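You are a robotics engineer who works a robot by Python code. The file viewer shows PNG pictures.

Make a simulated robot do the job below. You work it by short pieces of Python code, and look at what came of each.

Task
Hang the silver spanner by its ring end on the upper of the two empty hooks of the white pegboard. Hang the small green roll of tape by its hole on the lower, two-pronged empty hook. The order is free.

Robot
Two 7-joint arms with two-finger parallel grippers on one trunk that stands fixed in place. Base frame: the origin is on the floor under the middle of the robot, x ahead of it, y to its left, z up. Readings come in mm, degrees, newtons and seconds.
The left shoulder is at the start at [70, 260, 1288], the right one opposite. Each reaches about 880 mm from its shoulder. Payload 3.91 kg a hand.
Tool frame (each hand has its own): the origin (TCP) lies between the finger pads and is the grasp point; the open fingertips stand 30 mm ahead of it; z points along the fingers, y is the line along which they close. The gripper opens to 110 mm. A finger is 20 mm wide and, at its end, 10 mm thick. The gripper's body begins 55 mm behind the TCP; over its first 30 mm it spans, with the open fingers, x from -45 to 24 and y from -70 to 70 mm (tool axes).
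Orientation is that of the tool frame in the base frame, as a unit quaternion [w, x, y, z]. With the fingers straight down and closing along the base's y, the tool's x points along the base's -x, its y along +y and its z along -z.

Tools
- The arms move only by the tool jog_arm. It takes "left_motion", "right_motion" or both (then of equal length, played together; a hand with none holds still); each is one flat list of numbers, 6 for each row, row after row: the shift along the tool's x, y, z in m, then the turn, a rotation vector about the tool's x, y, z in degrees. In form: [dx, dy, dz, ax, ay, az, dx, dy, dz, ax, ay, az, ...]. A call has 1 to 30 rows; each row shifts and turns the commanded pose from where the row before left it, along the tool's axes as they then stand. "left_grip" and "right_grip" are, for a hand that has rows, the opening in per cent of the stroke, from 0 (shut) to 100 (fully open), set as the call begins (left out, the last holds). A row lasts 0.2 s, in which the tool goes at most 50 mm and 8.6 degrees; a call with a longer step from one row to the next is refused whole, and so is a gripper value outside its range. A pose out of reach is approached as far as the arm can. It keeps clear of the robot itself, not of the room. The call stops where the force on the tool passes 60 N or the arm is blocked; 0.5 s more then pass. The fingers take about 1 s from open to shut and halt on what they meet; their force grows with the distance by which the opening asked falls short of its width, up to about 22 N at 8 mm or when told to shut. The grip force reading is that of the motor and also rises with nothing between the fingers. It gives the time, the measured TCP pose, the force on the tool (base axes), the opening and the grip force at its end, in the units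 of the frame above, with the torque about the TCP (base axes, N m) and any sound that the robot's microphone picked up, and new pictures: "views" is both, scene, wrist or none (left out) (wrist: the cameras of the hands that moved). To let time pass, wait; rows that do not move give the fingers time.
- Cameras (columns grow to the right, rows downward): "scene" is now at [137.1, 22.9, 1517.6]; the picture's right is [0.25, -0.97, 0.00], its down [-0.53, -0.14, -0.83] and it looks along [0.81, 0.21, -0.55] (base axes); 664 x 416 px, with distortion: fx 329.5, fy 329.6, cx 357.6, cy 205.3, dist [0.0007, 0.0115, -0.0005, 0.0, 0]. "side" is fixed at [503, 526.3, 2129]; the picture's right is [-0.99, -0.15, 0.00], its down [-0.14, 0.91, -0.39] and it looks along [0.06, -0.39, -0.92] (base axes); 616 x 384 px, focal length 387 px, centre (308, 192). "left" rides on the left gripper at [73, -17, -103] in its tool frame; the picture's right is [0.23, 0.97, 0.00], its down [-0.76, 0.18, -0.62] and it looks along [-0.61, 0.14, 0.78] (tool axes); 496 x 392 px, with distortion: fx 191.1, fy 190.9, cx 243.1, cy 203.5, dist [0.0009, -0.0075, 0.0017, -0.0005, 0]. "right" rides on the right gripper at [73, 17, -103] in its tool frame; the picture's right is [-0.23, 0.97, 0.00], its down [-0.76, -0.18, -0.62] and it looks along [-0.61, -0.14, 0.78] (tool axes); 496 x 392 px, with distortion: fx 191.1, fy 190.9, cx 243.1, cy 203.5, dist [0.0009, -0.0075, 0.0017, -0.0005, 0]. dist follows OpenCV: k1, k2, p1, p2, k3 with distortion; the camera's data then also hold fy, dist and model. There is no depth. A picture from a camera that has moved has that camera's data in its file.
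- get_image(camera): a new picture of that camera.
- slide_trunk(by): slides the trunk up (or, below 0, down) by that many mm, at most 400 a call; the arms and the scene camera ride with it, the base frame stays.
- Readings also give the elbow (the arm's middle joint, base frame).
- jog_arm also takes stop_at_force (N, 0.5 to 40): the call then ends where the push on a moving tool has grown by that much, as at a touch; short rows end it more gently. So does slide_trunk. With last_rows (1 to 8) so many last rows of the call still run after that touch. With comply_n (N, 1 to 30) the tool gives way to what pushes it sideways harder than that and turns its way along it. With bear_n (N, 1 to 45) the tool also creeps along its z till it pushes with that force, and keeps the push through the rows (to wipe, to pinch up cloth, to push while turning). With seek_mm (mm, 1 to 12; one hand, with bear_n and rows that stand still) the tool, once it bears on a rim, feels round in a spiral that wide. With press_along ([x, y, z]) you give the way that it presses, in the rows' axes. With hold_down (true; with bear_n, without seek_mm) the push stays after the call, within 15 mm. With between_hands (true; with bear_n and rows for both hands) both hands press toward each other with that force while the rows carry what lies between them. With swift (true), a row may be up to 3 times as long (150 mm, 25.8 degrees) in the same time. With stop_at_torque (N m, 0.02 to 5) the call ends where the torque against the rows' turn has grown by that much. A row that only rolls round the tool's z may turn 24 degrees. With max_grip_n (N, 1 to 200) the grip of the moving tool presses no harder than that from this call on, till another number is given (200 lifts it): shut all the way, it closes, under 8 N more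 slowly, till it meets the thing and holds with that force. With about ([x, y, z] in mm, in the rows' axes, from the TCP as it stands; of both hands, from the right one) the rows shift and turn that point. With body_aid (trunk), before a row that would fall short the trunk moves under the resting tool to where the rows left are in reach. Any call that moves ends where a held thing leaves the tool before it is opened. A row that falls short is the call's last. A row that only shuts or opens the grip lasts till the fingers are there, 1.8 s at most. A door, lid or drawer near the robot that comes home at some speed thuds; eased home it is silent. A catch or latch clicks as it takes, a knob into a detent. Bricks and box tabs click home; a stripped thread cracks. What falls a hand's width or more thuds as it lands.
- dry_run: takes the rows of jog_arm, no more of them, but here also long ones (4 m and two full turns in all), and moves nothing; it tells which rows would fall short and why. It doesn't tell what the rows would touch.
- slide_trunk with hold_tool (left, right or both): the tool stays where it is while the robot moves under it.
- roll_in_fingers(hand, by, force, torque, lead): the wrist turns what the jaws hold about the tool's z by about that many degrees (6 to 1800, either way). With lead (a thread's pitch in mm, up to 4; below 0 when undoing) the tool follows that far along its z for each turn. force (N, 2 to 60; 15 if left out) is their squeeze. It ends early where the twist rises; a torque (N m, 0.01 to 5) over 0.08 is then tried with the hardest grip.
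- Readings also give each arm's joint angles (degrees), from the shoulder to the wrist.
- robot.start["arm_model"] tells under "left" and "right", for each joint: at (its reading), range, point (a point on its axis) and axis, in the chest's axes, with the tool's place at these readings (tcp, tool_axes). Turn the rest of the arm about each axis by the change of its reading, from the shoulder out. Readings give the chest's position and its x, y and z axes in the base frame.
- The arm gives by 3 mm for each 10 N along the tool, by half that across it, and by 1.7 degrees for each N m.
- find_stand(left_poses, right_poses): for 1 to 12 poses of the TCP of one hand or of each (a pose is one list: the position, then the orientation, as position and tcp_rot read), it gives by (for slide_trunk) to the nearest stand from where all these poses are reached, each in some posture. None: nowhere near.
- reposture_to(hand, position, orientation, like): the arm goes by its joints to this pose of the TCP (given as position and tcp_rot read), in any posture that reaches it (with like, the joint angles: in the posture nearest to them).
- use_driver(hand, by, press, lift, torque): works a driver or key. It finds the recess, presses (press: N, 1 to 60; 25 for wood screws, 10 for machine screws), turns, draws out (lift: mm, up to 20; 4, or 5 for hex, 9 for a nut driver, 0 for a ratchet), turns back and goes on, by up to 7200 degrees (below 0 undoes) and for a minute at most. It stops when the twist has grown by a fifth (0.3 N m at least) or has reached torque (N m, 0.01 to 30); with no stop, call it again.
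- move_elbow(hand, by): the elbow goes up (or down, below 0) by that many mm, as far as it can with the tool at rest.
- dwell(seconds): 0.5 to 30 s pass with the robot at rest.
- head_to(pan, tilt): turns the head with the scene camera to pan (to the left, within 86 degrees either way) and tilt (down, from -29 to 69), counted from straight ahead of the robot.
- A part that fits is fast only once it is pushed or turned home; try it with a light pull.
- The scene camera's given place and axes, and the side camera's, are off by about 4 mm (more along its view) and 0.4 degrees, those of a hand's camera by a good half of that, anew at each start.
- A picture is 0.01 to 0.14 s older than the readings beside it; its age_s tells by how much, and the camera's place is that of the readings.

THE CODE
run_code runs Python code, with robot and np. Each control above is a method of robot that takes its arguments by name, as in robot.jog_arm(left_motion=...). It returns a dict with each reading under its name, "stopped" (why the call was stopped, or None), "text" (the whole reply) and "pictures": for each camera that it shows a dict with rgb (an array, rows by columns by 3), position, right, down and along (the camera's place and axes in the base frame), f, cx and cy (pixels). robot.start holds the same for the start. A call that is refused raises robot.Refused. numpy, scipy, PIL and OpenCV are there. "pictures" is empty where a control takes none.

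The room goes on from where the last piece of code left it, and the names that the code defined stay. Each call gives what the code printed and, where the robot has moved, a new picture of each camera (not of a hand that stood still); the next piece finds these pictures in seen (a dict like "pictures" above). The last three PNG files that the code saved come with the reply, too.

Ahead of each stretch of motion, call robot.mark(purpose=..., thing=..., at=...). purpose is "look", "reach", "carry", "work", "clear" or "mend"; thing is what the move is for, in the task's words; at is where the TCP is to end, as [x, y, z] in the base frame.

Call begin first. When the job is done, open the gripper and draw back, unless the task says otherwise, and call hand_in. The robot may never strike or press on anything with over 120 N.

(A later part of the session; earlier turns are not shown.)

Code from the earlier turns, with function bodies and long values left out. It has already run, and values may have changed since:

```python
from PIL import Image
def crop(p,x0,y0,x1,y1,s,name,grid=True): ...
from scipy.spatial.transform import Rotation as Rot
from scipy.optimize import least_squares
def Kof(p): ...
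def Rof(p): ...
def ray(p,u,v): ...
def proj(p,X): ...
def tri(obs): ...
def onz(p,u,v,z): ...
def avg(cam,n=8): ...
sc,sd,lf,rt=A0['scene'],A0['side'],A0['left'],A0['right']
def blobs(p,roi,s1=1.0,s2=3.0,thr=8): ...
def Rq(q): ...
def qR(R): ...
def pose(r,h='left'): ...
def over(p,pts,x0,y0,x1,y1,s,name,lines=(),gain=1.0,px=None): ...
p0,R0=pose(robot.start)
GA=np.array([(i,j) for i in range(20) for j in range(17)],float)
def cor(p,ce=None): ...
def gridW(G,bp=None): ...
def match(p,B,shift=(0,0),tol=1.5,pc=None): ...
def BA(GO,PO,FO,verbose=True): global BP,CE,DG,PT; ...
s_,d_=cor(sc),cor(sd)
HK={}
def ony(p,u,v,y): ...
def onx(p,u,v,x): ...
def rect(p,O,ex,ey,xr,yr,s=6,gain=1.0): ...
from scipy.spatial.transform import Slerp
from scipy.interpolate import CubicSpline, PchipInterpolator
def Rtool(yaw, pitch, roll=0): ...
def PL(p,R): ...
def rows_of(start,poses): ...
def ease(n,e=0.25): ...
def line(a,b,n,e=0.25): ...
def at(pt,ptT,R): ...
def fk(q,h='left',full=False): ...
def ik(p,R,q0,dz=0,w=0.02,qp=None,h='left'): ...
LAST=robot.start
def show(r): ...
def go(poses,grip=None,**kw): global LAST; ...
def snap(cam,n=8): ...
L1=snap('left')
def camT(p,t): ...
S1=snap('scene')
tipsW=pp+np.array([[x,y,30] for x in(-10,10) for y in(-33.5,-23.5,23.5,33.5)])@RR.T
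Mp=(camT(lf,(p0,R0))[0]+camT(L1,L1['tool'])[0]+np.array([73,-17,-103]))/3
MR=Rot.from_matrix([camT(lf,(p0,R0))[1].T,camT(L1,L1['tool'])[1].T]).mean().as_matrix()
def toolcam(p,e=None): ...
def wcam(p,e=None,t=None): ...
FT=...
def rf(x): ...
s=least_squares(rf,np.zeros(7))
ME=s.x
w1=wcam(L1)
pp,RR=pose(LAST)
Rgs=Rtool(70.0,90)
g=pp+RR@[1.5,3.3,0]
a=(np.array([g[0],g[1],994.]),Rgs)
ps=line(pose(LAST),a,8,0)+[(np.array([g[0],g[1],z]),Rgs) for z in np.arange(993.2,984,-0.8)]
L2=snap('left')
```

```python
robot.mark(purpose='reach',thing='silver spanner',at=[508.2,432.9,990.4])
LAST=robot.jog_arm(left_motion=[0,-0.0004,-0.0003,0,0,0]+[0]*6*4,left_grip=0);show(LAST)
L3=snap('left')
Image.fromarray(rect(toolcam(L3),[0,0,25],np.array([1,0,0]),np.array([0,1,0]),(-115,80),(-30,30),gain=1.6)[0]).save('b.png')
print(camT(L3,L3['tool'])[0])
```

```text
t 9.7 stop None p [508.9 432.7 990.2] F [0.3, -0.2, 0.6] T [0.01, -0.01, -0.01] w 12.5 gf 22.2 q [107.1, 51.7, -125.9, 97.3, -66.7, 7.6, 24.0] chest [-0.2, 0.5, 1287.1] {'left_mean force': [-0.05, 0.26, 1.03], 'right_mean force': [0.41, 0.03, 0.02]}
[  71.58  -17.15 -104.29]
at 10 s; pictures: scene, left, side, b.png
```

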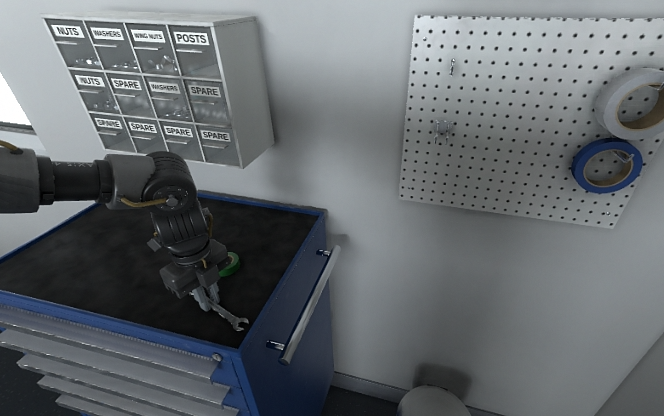

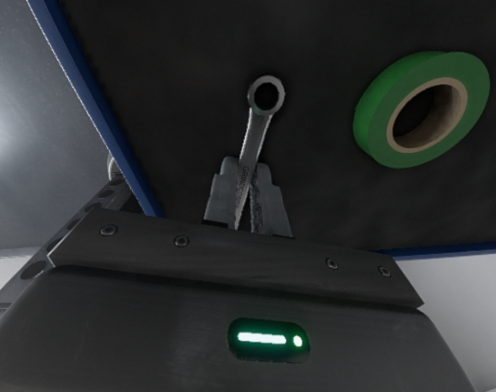

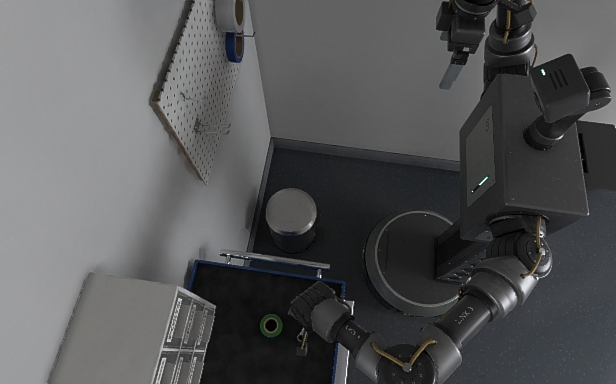

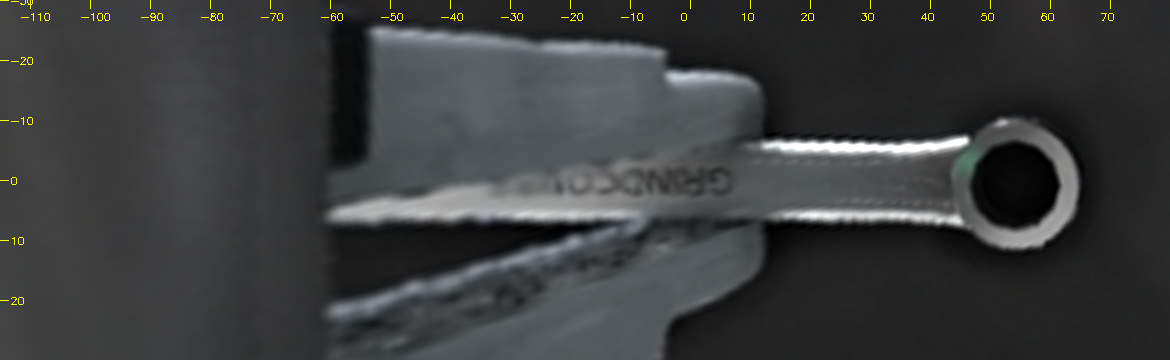

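```python
ringT=np.array([55,0.2,25.5])
def spline(ks,ts,n,e=0.25):
    ts=np.array(ts,float);ts=ts/ts[-1]
    P=PchipInterpolator(ts,np.array([k[0] for k in ks]))
    rv=PchipInterpolator(ts,np.array([Rot.from_matrix(k[1]@ks[0][1].T).as_rotvec() for k in ks]))
    return [(P(t),Rot.from_rotvec(rv(t)).as_matrix()@ks[0][1]) for t in np.clip(ease(n,e),0,1)]
def bez(a,c1,c2,b,n,e=0.3,r0=0.1,r1=1.0):
    sl=Slerp([0,1],Rot.from_matrix([a[1],b[1]]));T=np.linspace(0,1,400)[:,None]
    C=(1-T)**3*a[0]+3*(1-T)**2*T*np.array(c1)+3*(1-T)*T**2*np.array(c2)+T**3*b[0]
    S=np.r_[0,np.cumsum(np.linalg.norm(np.diff(C,axis=0),axis=1))];S/=S[-1]
    return [(np.array([np.interp(t,S,C[:,i]) for i in range(3)]),sl(np.clip((t-r0)/(r1-r0),0,1)).as_matrix()) for t in ease(n,e)]
def chk(ps):
    r=np.array(rows_of(pose(LAST),ps)).reshape(-1,6)
    t=robot.dry_run(left_motion=r.ravel().tolist())['text'];print('max step',np.linalg.norm(r[:,:3],axis=1).max()*1000,np.linalg.norm(r[:,3:],axis=1).max(),t);return t.startswith('every')
a=pose(LAST);b=at([770,65,1405],ringT,Rtool(-8,42))
ps=bez(a,a[0]+[0,0,200],b[0]+[-90,120,-20],b,26)
print(np.array([p[0] for p in ps[::3]]))
if chk(ps):
    robot.mark(purpose='carry',thing='silver spanner',at=b[0].tolist())
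    go(ps)
    L4=snap('left');D4=snap('side');S4=snap('scene')
    over(wcam(L4),[HK[k][0] for k in HK if k[:2] in('up','lo')],200,40,400,240,5,'a.png')
    Image.fromarray(rect(toolcam(L4),[0,0,25],np.array([1,0,0]),np.array([0,1,0]),(-115,80),(-30,30),gain=1.2)[0]).save('b.png')
```

```text
[[ 508.93  432.65  995.28]
 [ 510.75  428.9  1034.08]
 [ 521.43  407.29 1104.65]
 [ 544.53  361.73 1182.  ]
 [ 574.98  303.66 1247.65]
 [ 610.97  238.   1302.53]
 [ 652.15  167.38 1346.5 ]
 [ 689.87  108.19 1372.15]
 [ 711.81   76.99 1380.47]]
max step 30.965917168241983 5.06887057837448 every row is in reach
t 15.4 stop None p [ 712.7   72.7 1382.7] F [0.6, 0.5, -0.8] T [0.0, 0.0, 0.03] w 12.5 gf 22.4 q [134.3, 5.9, -118.5, 71.6, -55.3, 7.7, -26.7] chest [0.0, 0.4, 1286.7] {}
  err [-2.12 -0.26  1.51] [-0.39 -0.17 -0.46]
at 15 s; pictures: scene, left, side, a.png, b.png
```

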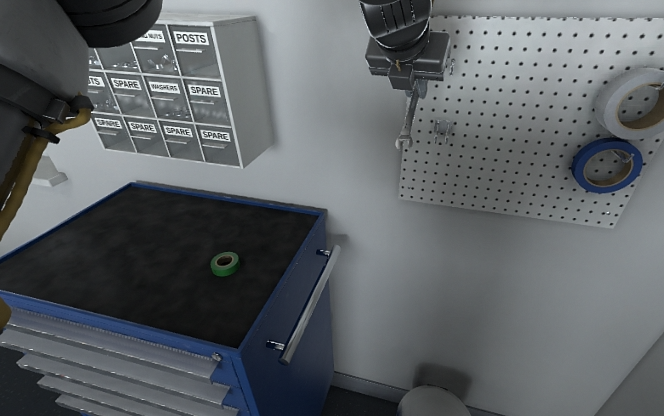

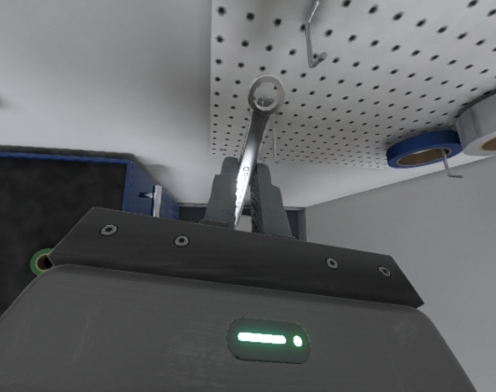

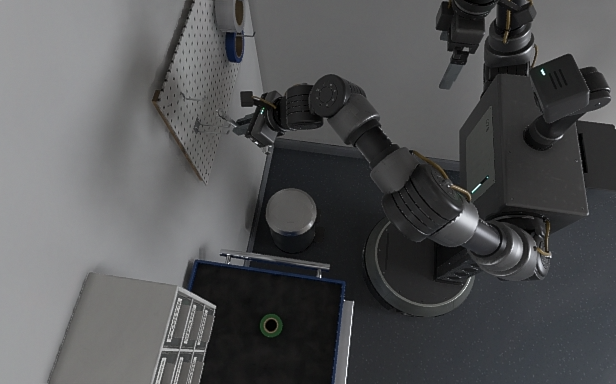

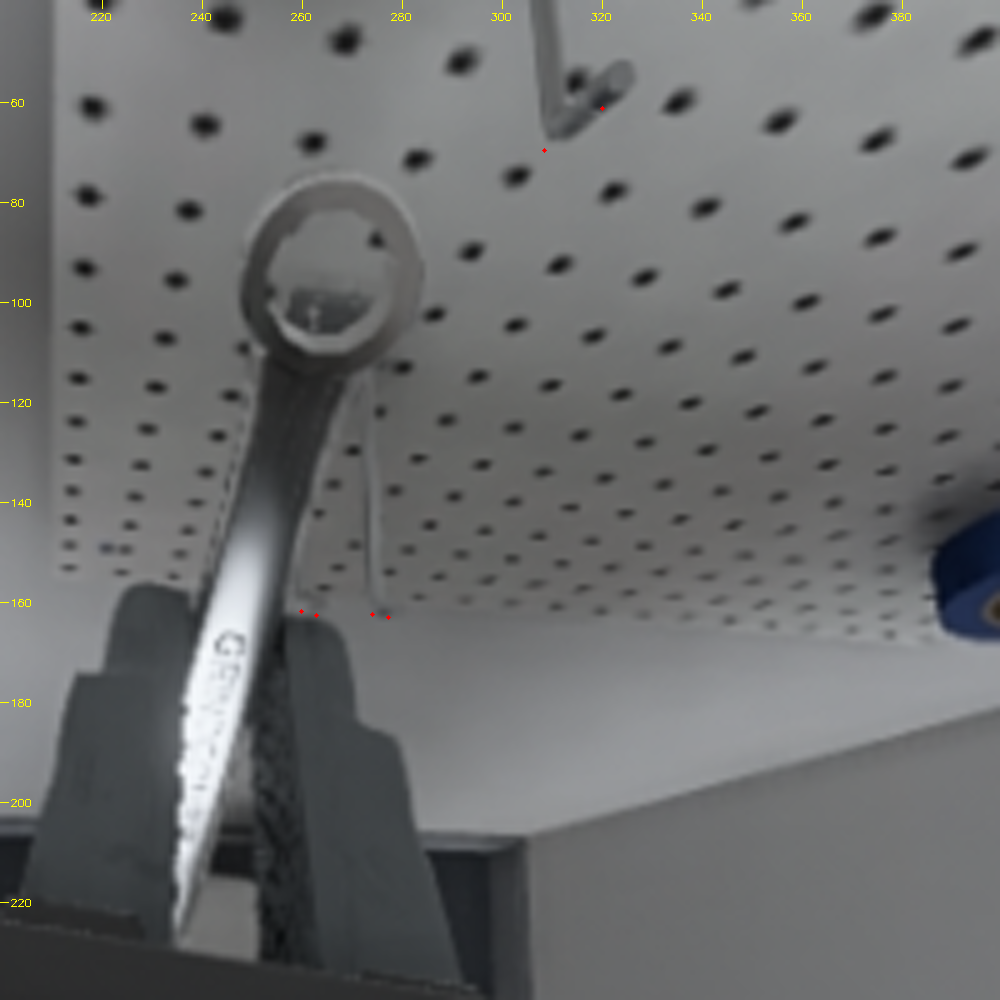

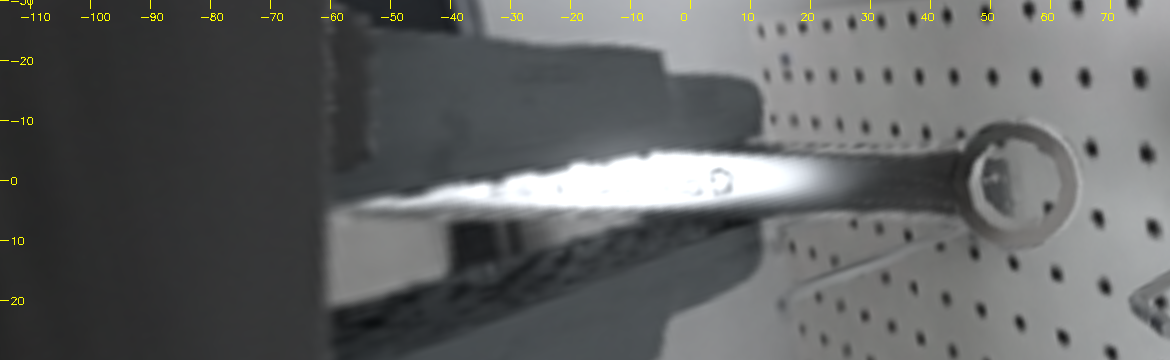

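```python
def gridcam(p,guess=None,verbose=True,mask=None):
    w=dict(guess or wcam(p));w['cam']='left'
    Bs_=np.r_[blobs(p,(0,0,496,300),1.2,3.5,6)]
    e=np.zeros(6)
    for tol in(5,3,1.5,0.8):
        pc=cor(w,{'left':e});Wg=gridW(GA);front=((Wg-pc['position'])@pc['along'])>0.45*np.linalg.norm(Wg-pc['position'],axis=1)
        uv=proj(pc,Wg);D=np.linalg.norm(uv[:,None]-Bs_[None],axis=2);k=D.argmin(1);ok=(D.min(1)<tol)&(GA[:,1]>0)&front
        if tol>=3: ok&=np.linalg.norm(Wg-pc['position'],axis=1)<380
        s=least_squares(lambda e:np.r_[(proj(cor(w,{'left':e}),Wg[ok])-Bs_[k[ok]]).ravel()/0.3,e[:3]/5,e[3:]/0.7],e,loss='soft_l1');e=s.x
    pc=cor(w,{'left':e});tc=toolcam(p)
    Rt=Rof(pc)@Rof(tc).T;pt=pc['position']-Rt@tc['position']
    pc['toolB']=(pt,Rt)
    if verbose:print('n',ok.sum(),'rms',(s.fun[:-6]*.3).std().round(2),'toolB-read',pt-p['tool'][0],Rot.from_matrix(Rt@p['tool'][1].T).as_rotvec(degrees=True))
    return pc
g4=gridcam(L4)
crop(L4,280,0,350,75,13,'a.png')
tB=g4['toolB'];print('ring',tB[0]+tB[1]@ringT)
over(cor(D4),[tB[0]+tB[1]@v for v in([55,0,21],[55,0,30],[0,0,30],[-90,0,28])],170,80,290,165,9,'b.png',gain=1.5)
over(cor(S4),[tB[0]+tB[1]@v for v in([-10,0,30],[-89.5,0,25])],380,70,460,160,10,'c.png')
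```

```text
n 178 rms 0.16 toolB-read [-2.1   0.26 -1.17] [0.06 0.27 0.27]
ring [ 765.8    64.96 1405.29]
at 15 s; pictures: a.png, b.png, c.png
```

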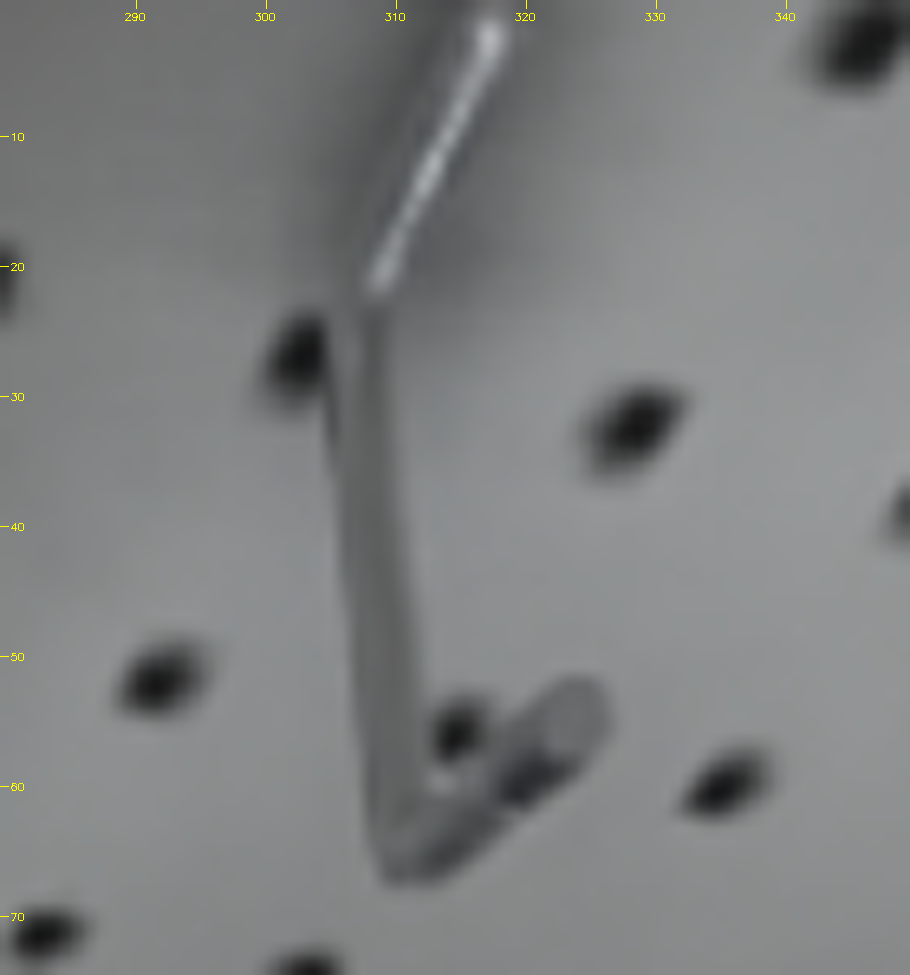

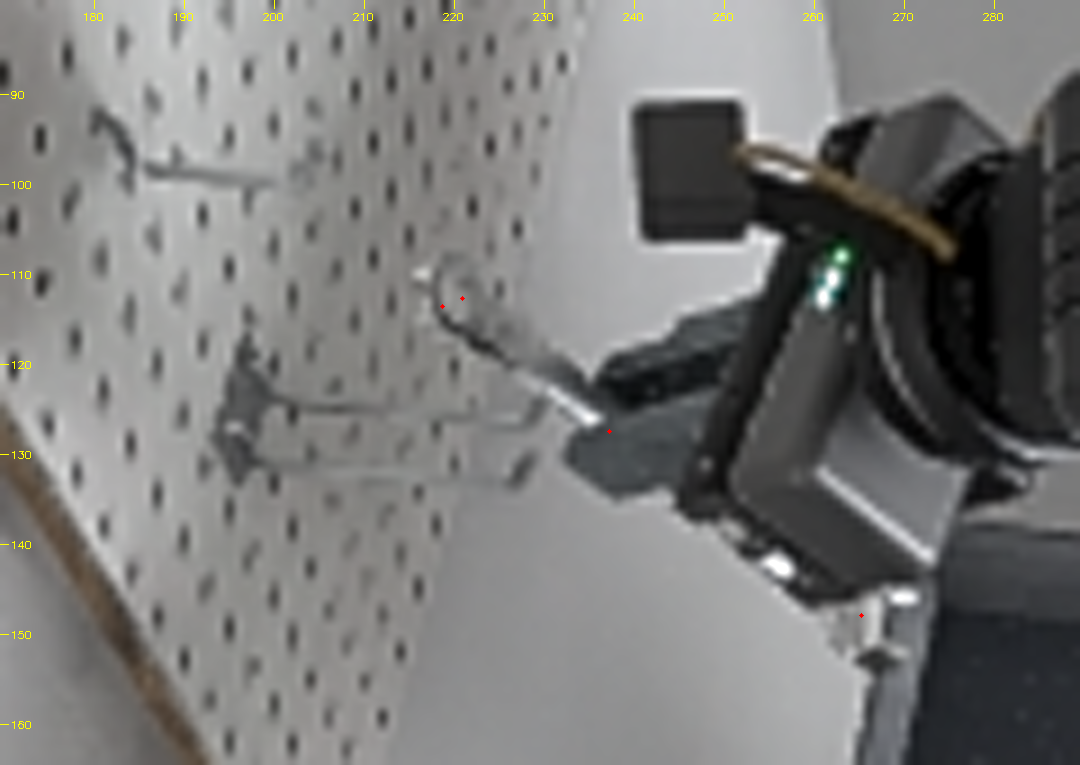

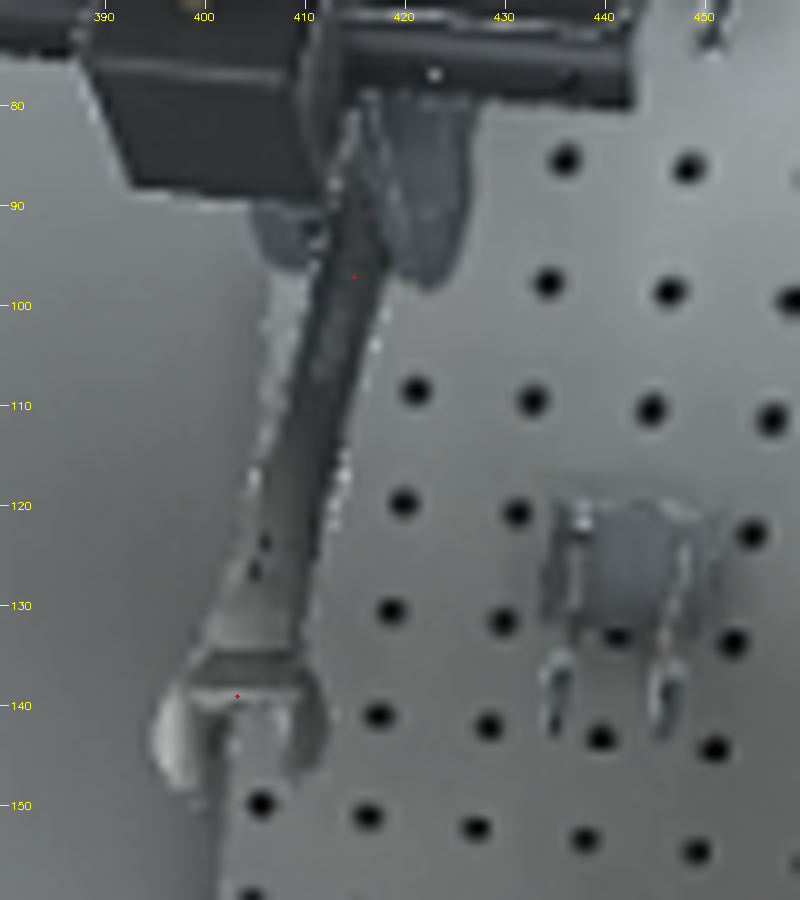

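```python
for n,uv in [('top',(317,2)),('root',(307.3,23)),('mid',(308.8,45)),('bend',(310.8,64.7)),('tip',(323.7,55))]: print(n,ony(g4,*uv,15.7))
print(tri([(g4,323.7,55),(s_,451,68)]),tri([(g4,310.8,64.7),(s_,450,75.3),(d_,203,100)]))
print('wire d',np.linalg.norm(onz(g4,306.2,45,1373)-onz(g4,311.7,45,1373)))
crop(np.clip((L4['f32']-60)*2.5,0,255),245,100,295,175,12,'a.png')
crop(np.clip((L4['f32']-60)*2,0,255),240,68,292,120,14,'b.png')
```

```text
top [ 870.38   15.7  1389.26]
root [ 869.96   15.7  1373.07]
mid [ 846.35   15.7  1373.32]
bend [ 825.28   15.7  1374.62]
tip [ 816.21   15.7  1392.45]
(array([ 817.97,   15.69, 1389.76]), [[-2.2, 1.2], [0.7, -0.6]]) (array([ 824.41,   16.23, 1374.81]), [[-0.4, 0.6], [0.2, -0.2], [-0.1, 0.1]])
wire d 5.346107299422473
at 15 s; pictures: a.png, b.png
```

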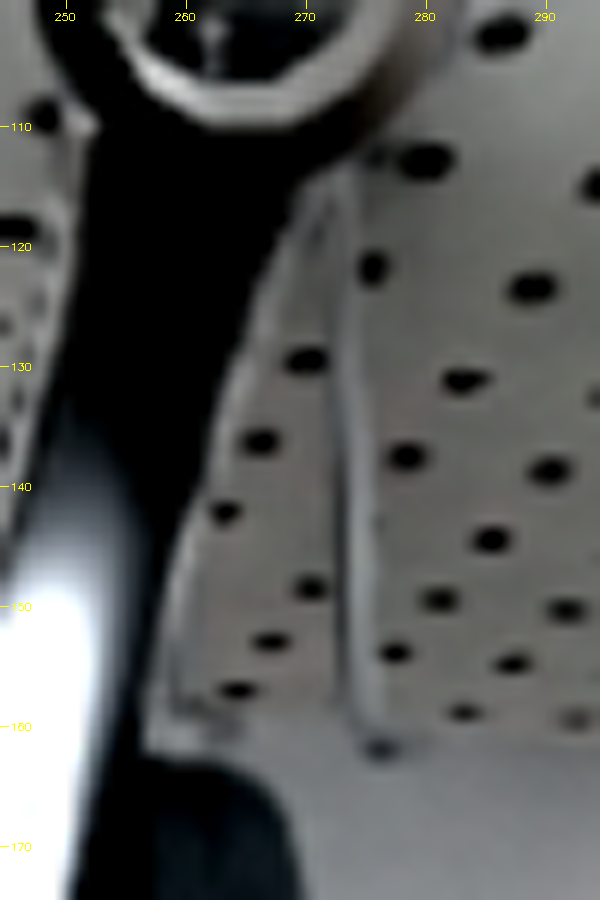

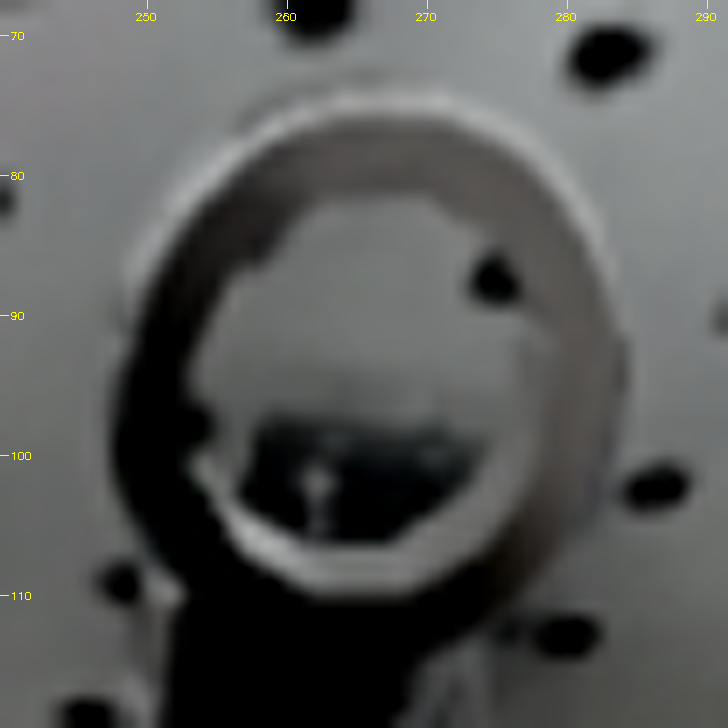

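```python
ringT=np.array([55.8,-0.1,23.7])
tip=np.array([816.6,15.7,1391.7]);bend=np.array([825.2,15.7,1374.7]);root=np.array([870,15.7,1372.8])
dw=(tip-bend)/np.linalg.norm(tip-bend)
off=g4['toolB'][0]-L4['tool'][0]
for yaw in(-5,-10,-15):
  for pitch in(50,55,60):
    ks=[at(tip+dw*18-off,ringT,Rtool(yaw,pitch)),at(tip-dw*6-off,ringT,Rtool(yaw,pitch)),at(bend-off,ringT,Rtool(yaw,45)),at(bend+[12,0,0]-off,ringT,Rtool(0,25)),at(bend+[30,0,-5]-off,ringT,Rtool(0,0))]
    q=np.array(LAST['left_joint angles']);out=[]
    for k_ in ks[:2]: q,e=ik(*k_,q)
    P=fk(q,full=True)[2]
    print(yaw,pitch,q.round(),round(np.linalg.norm(P[5]-P[1])),robot.dry_run(left_motion=rows_of(pose(LAST),ks))['text'][:150])
```

```text
-5 50 [ 127.  -17. -145.   34.  -46.   42.  -24.] 656 every row is in reach
-5 55 [ 125.  -19. -147.   24.  -51.   50.  -30.] 660 left hand would fall short: row 1, 2 (row 1: joint 3 at its end (1 is at the shoulder); short by 10.0 mm and 2.0 degrees; another posture of the arm r
-5 60 [ 126.  -18. -147.   25.  -51.   53.  -30.] 660 left hand would fall short: row 1, 2, 3 (row 1: joint 3 at its end (1 is at the shoulder); short by 19.0 mm and 5.0 degrees; another posture of the ar
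-10 50 [ 128.  -13. -140.   36.  -47.   39.  -30.] 653 every row is in reach
-10 55 [ 124.  -18. -147.   24.  -49.   52.  -34.] 663 left hand would fall short: row 1, 2 (row 1: joint 3 at its end (1 is at the shoulder); short by 6.0 mm and 1.0 degrees; another posture of the arm re
-10 60 [ 125.  -17. -147.   25.  -49.   55.  -34.] 662 left hand would fall short: row 1, 2 (row 1: joint 3 at its end (1 is at the shoulder); short by 16.0 mm and 5.0 degrees; another posture of the arm r
-15 50 [ 128.  -10. -136.   39.  -45.   38.  -35.] 651 every row is in reach
-15 55 [ 124.  -16. -147.   23.  -46.   54.  -37.] 666 left hand would fall short: row 2 (row 2: joint 3 at its end (1 is at the shoulder); short by 13.0 mm and 0.0 degrees; another posture of the arm reac
-15 60 [ 125.  -16. -147.   25.  -47.   57.  -38.] 664 left hand would fall short: row 1, 2 (row 1: joint 3 at its end (1 is at the shoulder); short by 13.0 mm and 4.0 degrees; another posture of the arm r
at 15 s; pictures: scene, side
```

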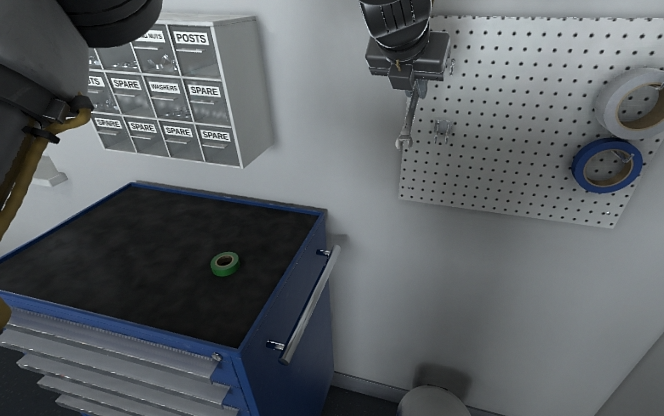

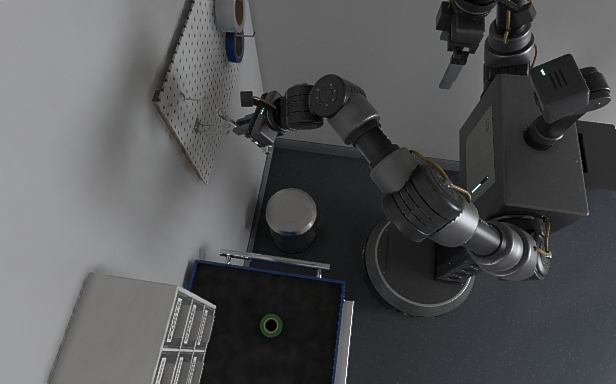

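```python
b=at(tip+dw*16-off,ringT,Rtool(-5,54))
robot.mark(purpose='carry',thing='silver spanner',at=b[0].tolist())
LAST=robot.slide_trunk(by=100,hold_tool='left');show(LAST)
a=pose(LAST)
def linept(a,b,ptT,n,e=0.3):
    return [(p-R@ptT,R) for p,R in line((a[0]+a[1]@ptT,a[1]),(b[0]+b[1]@ptT,b[1]),n,e)]
ps=linept(a,b,ringT,9)
def circ(c,n,r,m=37):
    n=np.array(n,float)/np.linalg.norm(n);u=np.cross(n,[0,1,0.01]);u/=np.linalg.norm(u);v=np.cross(n,u);t=np.linspace(0,2*np.pi,m)[:,None]
    return np.array(c)+r*(np.cos(t)*u+np.sin(t)*v)
nT=np.array([np.sin(np.radians(14)),0,np.cos(np.radians(14))])
def lookring(prev=None):
    L=snap('left');g=gridcam(L);tB=g['toolB'];rc=tB[0]+tB[1]@ringT;n=tB[1]@nT
    print('ring',rc,'axis',n,'tip in tool - ring',tB[1].T@(tip-rc))
    over(g,[tip,bend,root],225,10,320,125,9,'a.png',lines=[circ(rc-3.5*n,n,7.1)])
    return L,g
if chk(ps):
    go(ps);L5,g5=lookring();D5=snap('side');crop(np.clip(D5['f32']*1.5,0,255),170,70,270,150,10,'b.png')
```

```text
t 17.6 stop None p [ 712.4   73.1 1381.6] F [0.3, 0.9, -2.2] T [-0.02, 0.0, 0.01] w 12.5 gf 22.2 q [127.6, 8.1, -121.3, 82.9, -50.1, -4.7, -20.2] chest [0.6, 1.1, 1387.1] {}
max step 9.876249304686514 1.8445542956643706 every row is in reach
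t 19.9 stop None p [ 751.1   19.6 1395.9] F [0.7, 0.0, -1.1] T [0.01, 0.01, 0.01] w 12.5 gf 21.3 q [122.5, -11.8, -128.1, 42.0, -57.5, 25.4, -31.4] chest [0.6, 1.0, 1387.1] {}
  err [-1.52 -0.89  2.38] [ 0.06 -0.29 -0.04]
n 151 rms 0.19 toolB-read [-1.22 -0.06 -1.29] [0.07 0.26 0.17]
ring [ 808.75   14.59 1408.25] axis [ 0.76 -0.06 -0.64] tip in tool - ring [-3.48 -1.74 17.94]
at 20 s; pictures: scene, right, left, side, a.png, b.png
```

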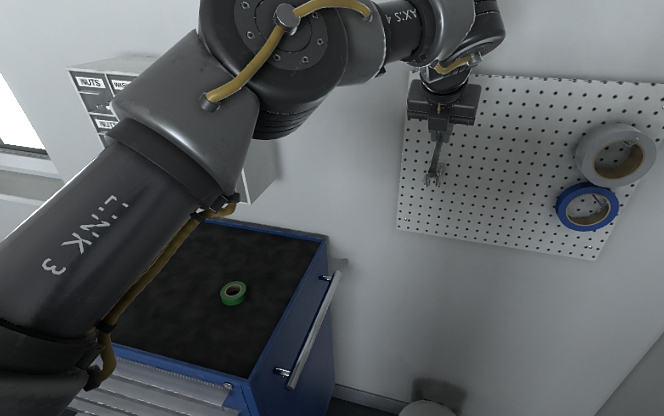

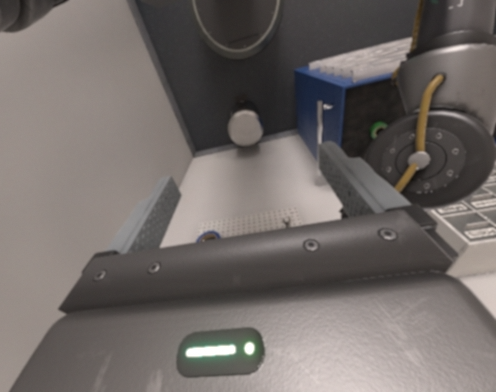

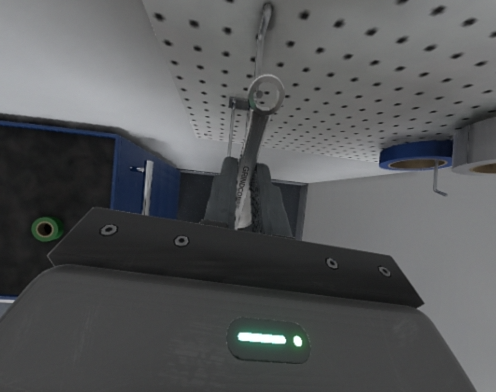

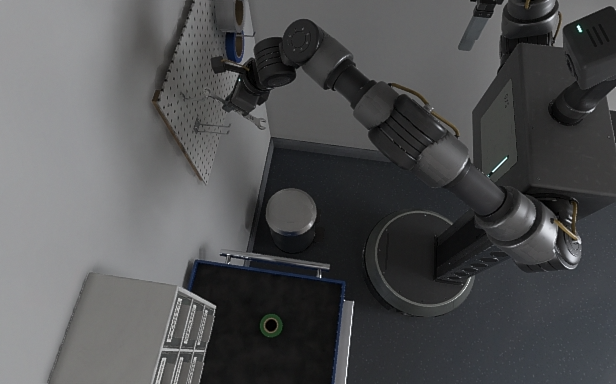

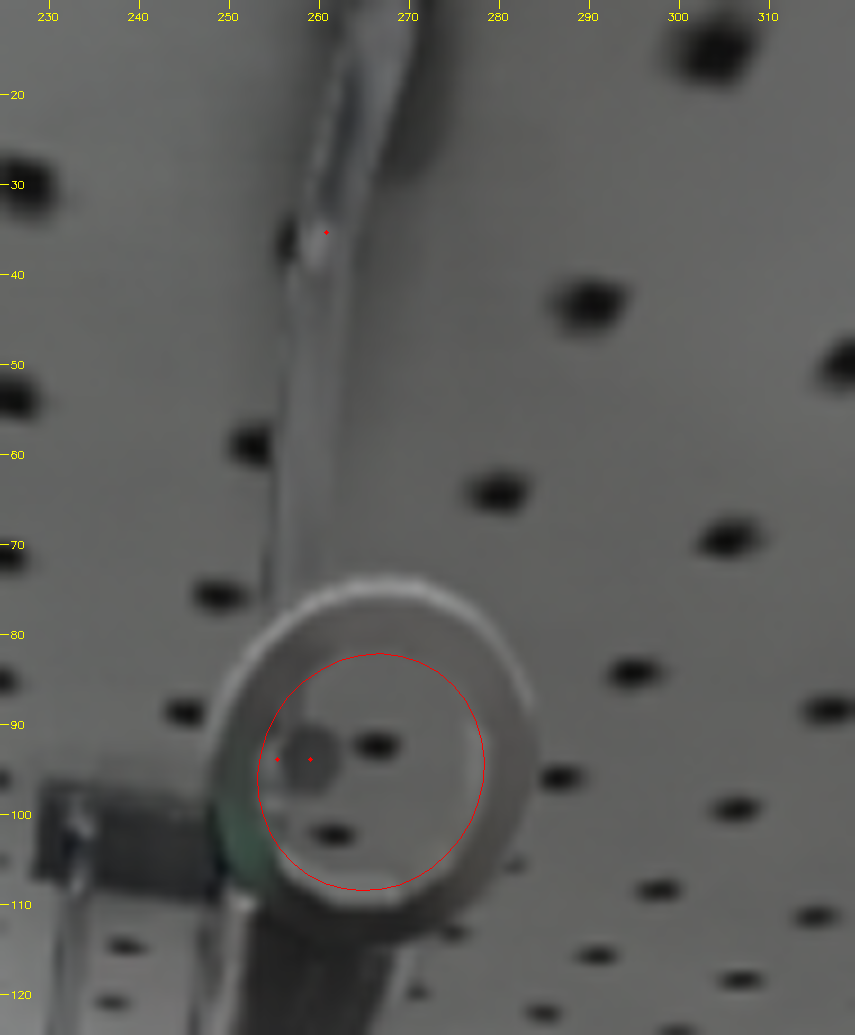

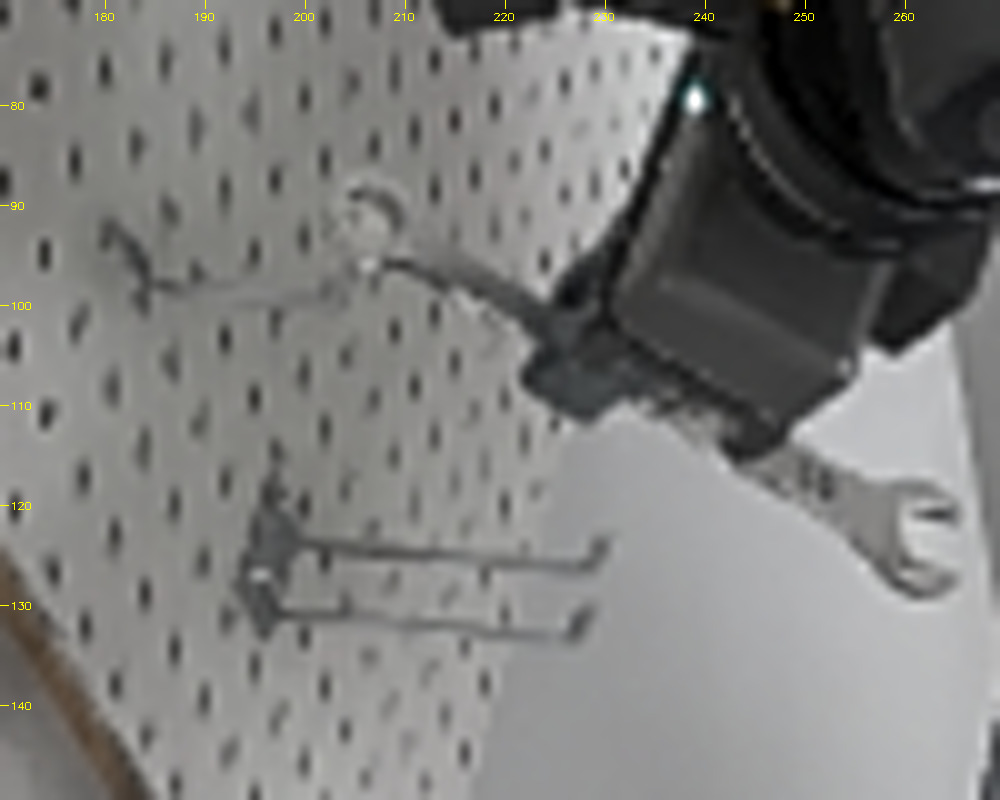

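```python
print(tri([(g4,323.7,55),(g5,259.1,94)]))
sl_=np.array([-np.cos(np.radians(5)),0,np.sin(np.radians(5))]);O=np.array([868,15.7,1243.7])
ims=[rect(p,O,sl_,np.array([0,1,0]),(-10,110),(-22,22),s=8,gain=1.7) for p in(g4,g5,cor(D5))]
Image.fromarray(np.vstack([i[0] for i in ims])).save('a.png')
g0=dict(s_)
S4c=cor(S4)
ims=[rect(p,[785,15.7,1258],np.array([0,-1,0]),np.array([0,0,-1]),(-25,25),(-50,25),s=10,gain=1.7) for p in(s_,S4c)]
Image.fromarray(np.hstack([i[0] for i in ims])).save('b.png')
crop(np.clip((L5['f32']-30)*3,0,255),215,90,265,170,12,'c.png')
```

```text
(array([ 816.12,   15.73, 1392.51]), [[0.0, 0.0], [-0.0, -0.0]])
at 20 s; pictures: a.png, b.png, c.png
```

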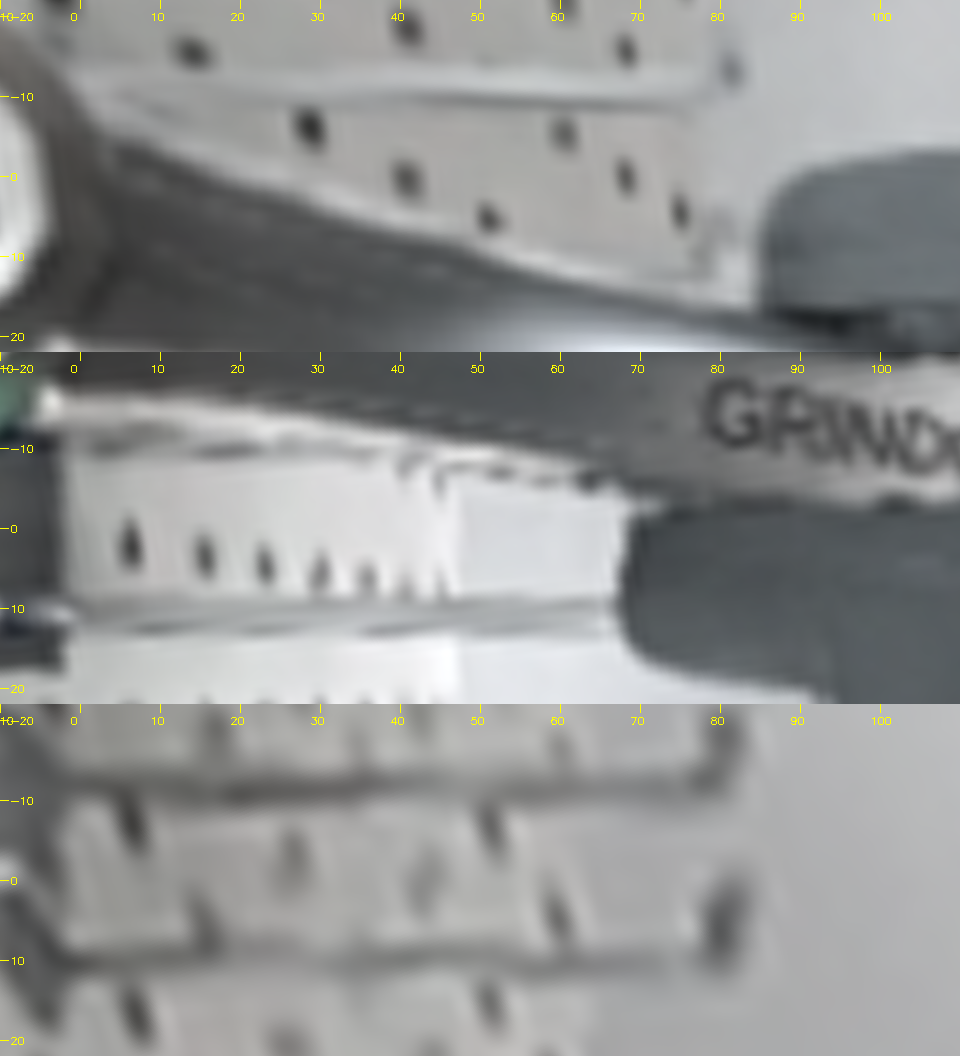

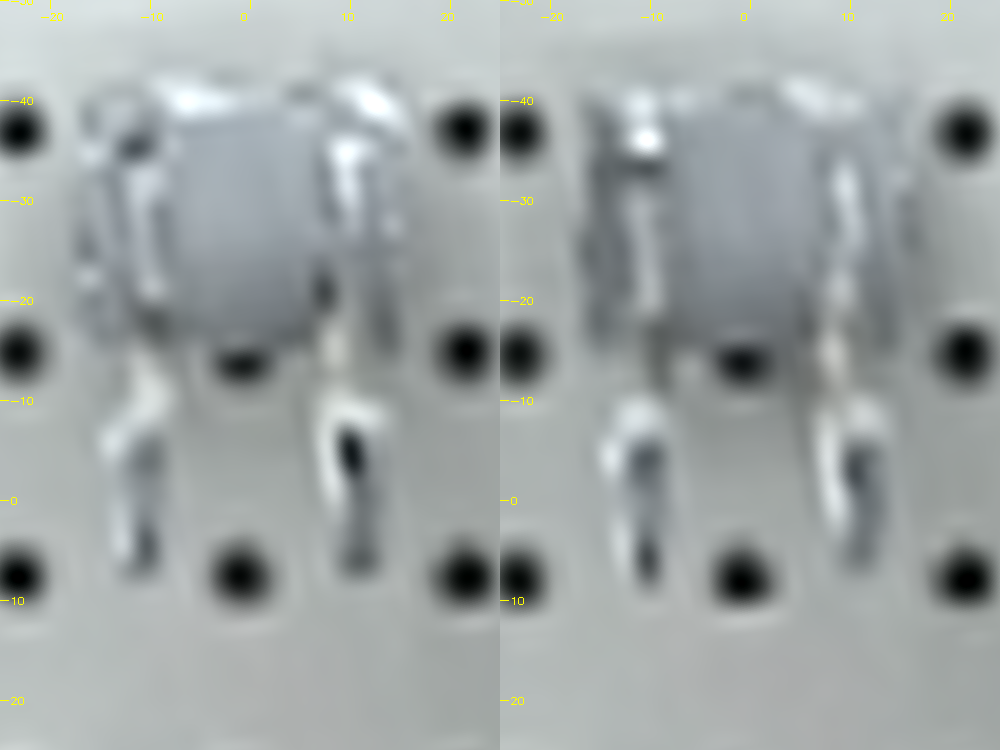

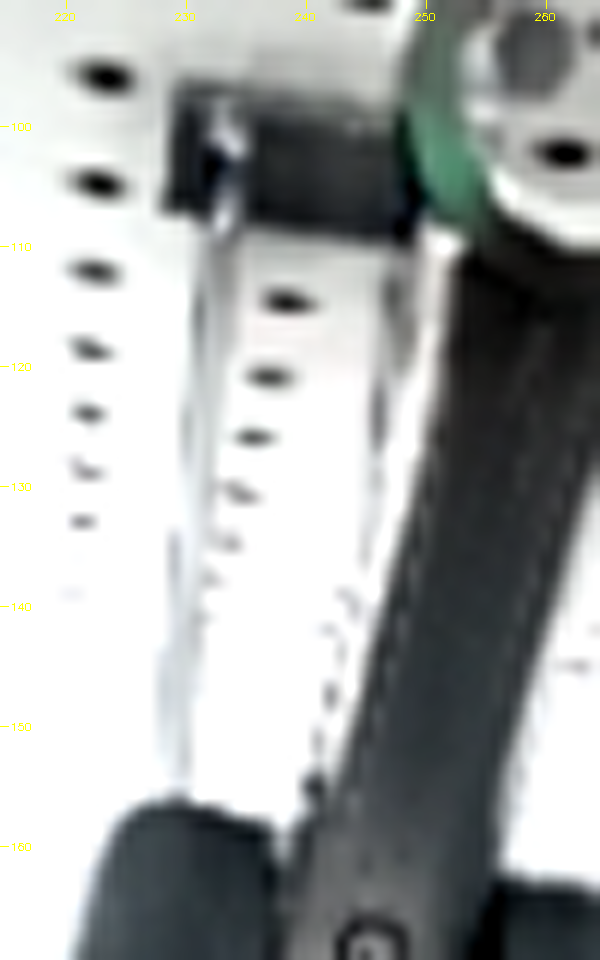

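```python
tip=np.array([816.12,15.72,1392.5]);dw=(tip-bend)/np.linalg.norm(tip-bend)
wire=np.r_[np.linspace(tip,bend,60),np.linspace(bend,root,120)]
def clr(ps,c=None,n=None,rin=7.0,rout=10.6,h=3.6,wire=wire,rw=2.35):
    out=[]
    for p,R in ps:
        cc=p+R@(ringT if c is None else c);nn=R@(nT if n is None else n)
        d=wire-cc;z=d@nn;r=np.linalg.norm(d-z[:,None]*nn,axis=1)
        a=np.maximum(rin-r,r-rout);b=np.abs(z)-h
        out.append((np.hypot(np.maximum(a,0),np.maximum(b,0))+np.minimum(np.maximum(a,b),0)).min()-rw)
    return np.array(out)
def ptpath(start,keys,ptT,ts,n,e=0.15):
    ks=[(start[0]+start[1]@ptT,start[1])]+[(np.array(k[0],float),k[1]) for k in keys]
    return [(p-R@ptT,R) for p,R in spline(ks,ts,n,e)]
tB=g5['toolB']
keys=[(tip+7*dw,Rtool(-5,54)),(tip-3*dw,Rtool(-5,54)),(tip-12*dw,Rtool(-4,53)),([825.4,15.7,1375.8],Rtool(-2,46)),([830.5,15.7,1373.6],Rtool(0,34))]
ps=ptpath(tB,keys,ringT,[0,10,20,29,39,51],20)
print(np.c_[[p+R@ringT for p,R in ps],clr(ps)])
def goB(tB,ps,grip=None,**kw):
    global LAST
    a=dict(left_motion=rows_of(tB,ps),**kw)
    if grip is not None:a['left_grip']=grip
    LAST=robot.jog_arm(**a);show(LAST)
print(robot.dry_run(left_motion=rows_of(tB,ps))['text'])
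```

```text
[[ 809.06   14.72 1407.5     9.02]
 [ 809.77   15.01 1405.81    7.43]
 [ 810.89   15.4  1403.21    5.19]
 [ 812.12   15.67 1400.48    3.36]
 [ 813.38   15.73 1397.81    2.7 ]
 [ 814.69   15.72 1395.21    2.71]
 [ 816.02   15.72 1392.65    2.69]
 [ 817.35   15.72 1390.09    2.67]
 [ 818.69   15.71 1387.42    2.65]
 [ 820.03   15.71 1384.71    2.57]
 [ 821.32   15.71 1382.26    2.56]
 [ 822.49   15.71 1380.14    2.43]
 [ 823.58   15.7  1378.14    2.38]
 [ 824.65   15.7  1376.52    2.32]
 [ 825.8    15.7  1375.52    2.61]
 [ 826.99   15.7  1374.75    2.47]
 [ 828.22   15.7  1374.12    2.2 ]
 [ 829.39   15.7  1373.73    2.16]
 [ 830.15   15.7  1373.61    2.27]
 [ 830.5    15.7  1373.6     2.36]]
every row is in reach
at 20 s; pictures: scene, side
```

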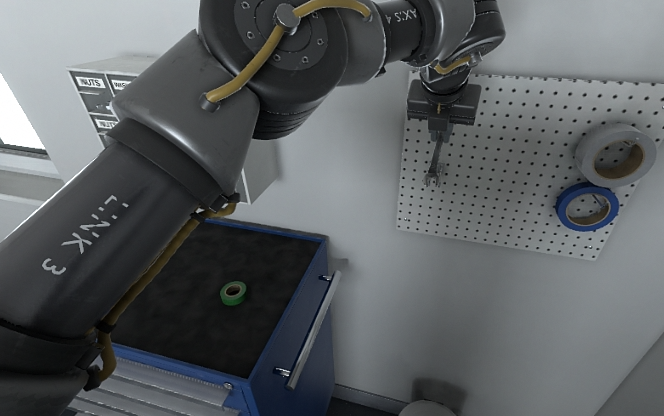

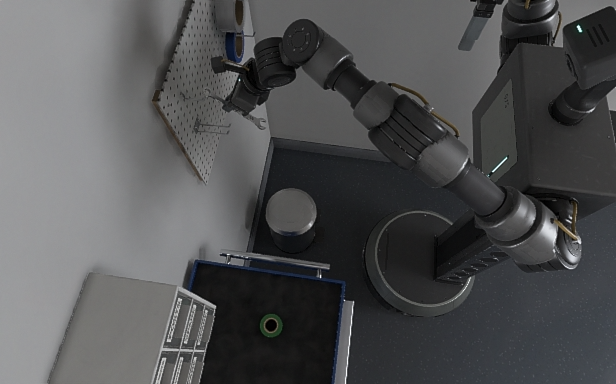

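```python
robot.mark(purpose='carry',thing='silver spanner',at=ps[-1][0].tolist())
goB(tB,ps,stop_at_force=3)
L6,g6=lookring();D6=snap('side');S6=snap('scene')
print(Rot.from_matrix(g6['toolB'][1]@ps[-1][1].T).as_rotvec(degrees=True))
crop(np.clip(D6['f32']*1.5,0,255),170,70,270,150,10,'b.png');crop(np.clip(S6['f32']*1.4,0,255),405,115,470,200,11,'c.png')
```

```text
t 23.4 stop stopped in row 15 (left hand): the force on the tool changed by as much as was asked; the commanded pose now lies on the row's line, as far along as the tool got p [ 769.3   17.5 1360. ] F [0.0, 0.7, -1.1] T [0.02, -0.01, -0.01] w 12.5 gf 21.8 q [118.1, -9.8, -123.2, 45.8, -56.7, 11.7, -28.9] chest [0.7, 1.0, 1386.9] {}
n 147 rms 0.18 toolB-read [-2.65  1.22 -1.43] [0.05 0.26 0.17]
ring [ 824.28   16.5  1377.25] axis [ 0.82 -0.03 -0.57] tip in tool - ring [  3.86   1.15 -16.83]
[ 0.18 15.04 -2.34]
at 23 s; pictures: scene, left, side, a.png, b.png, c.png
```

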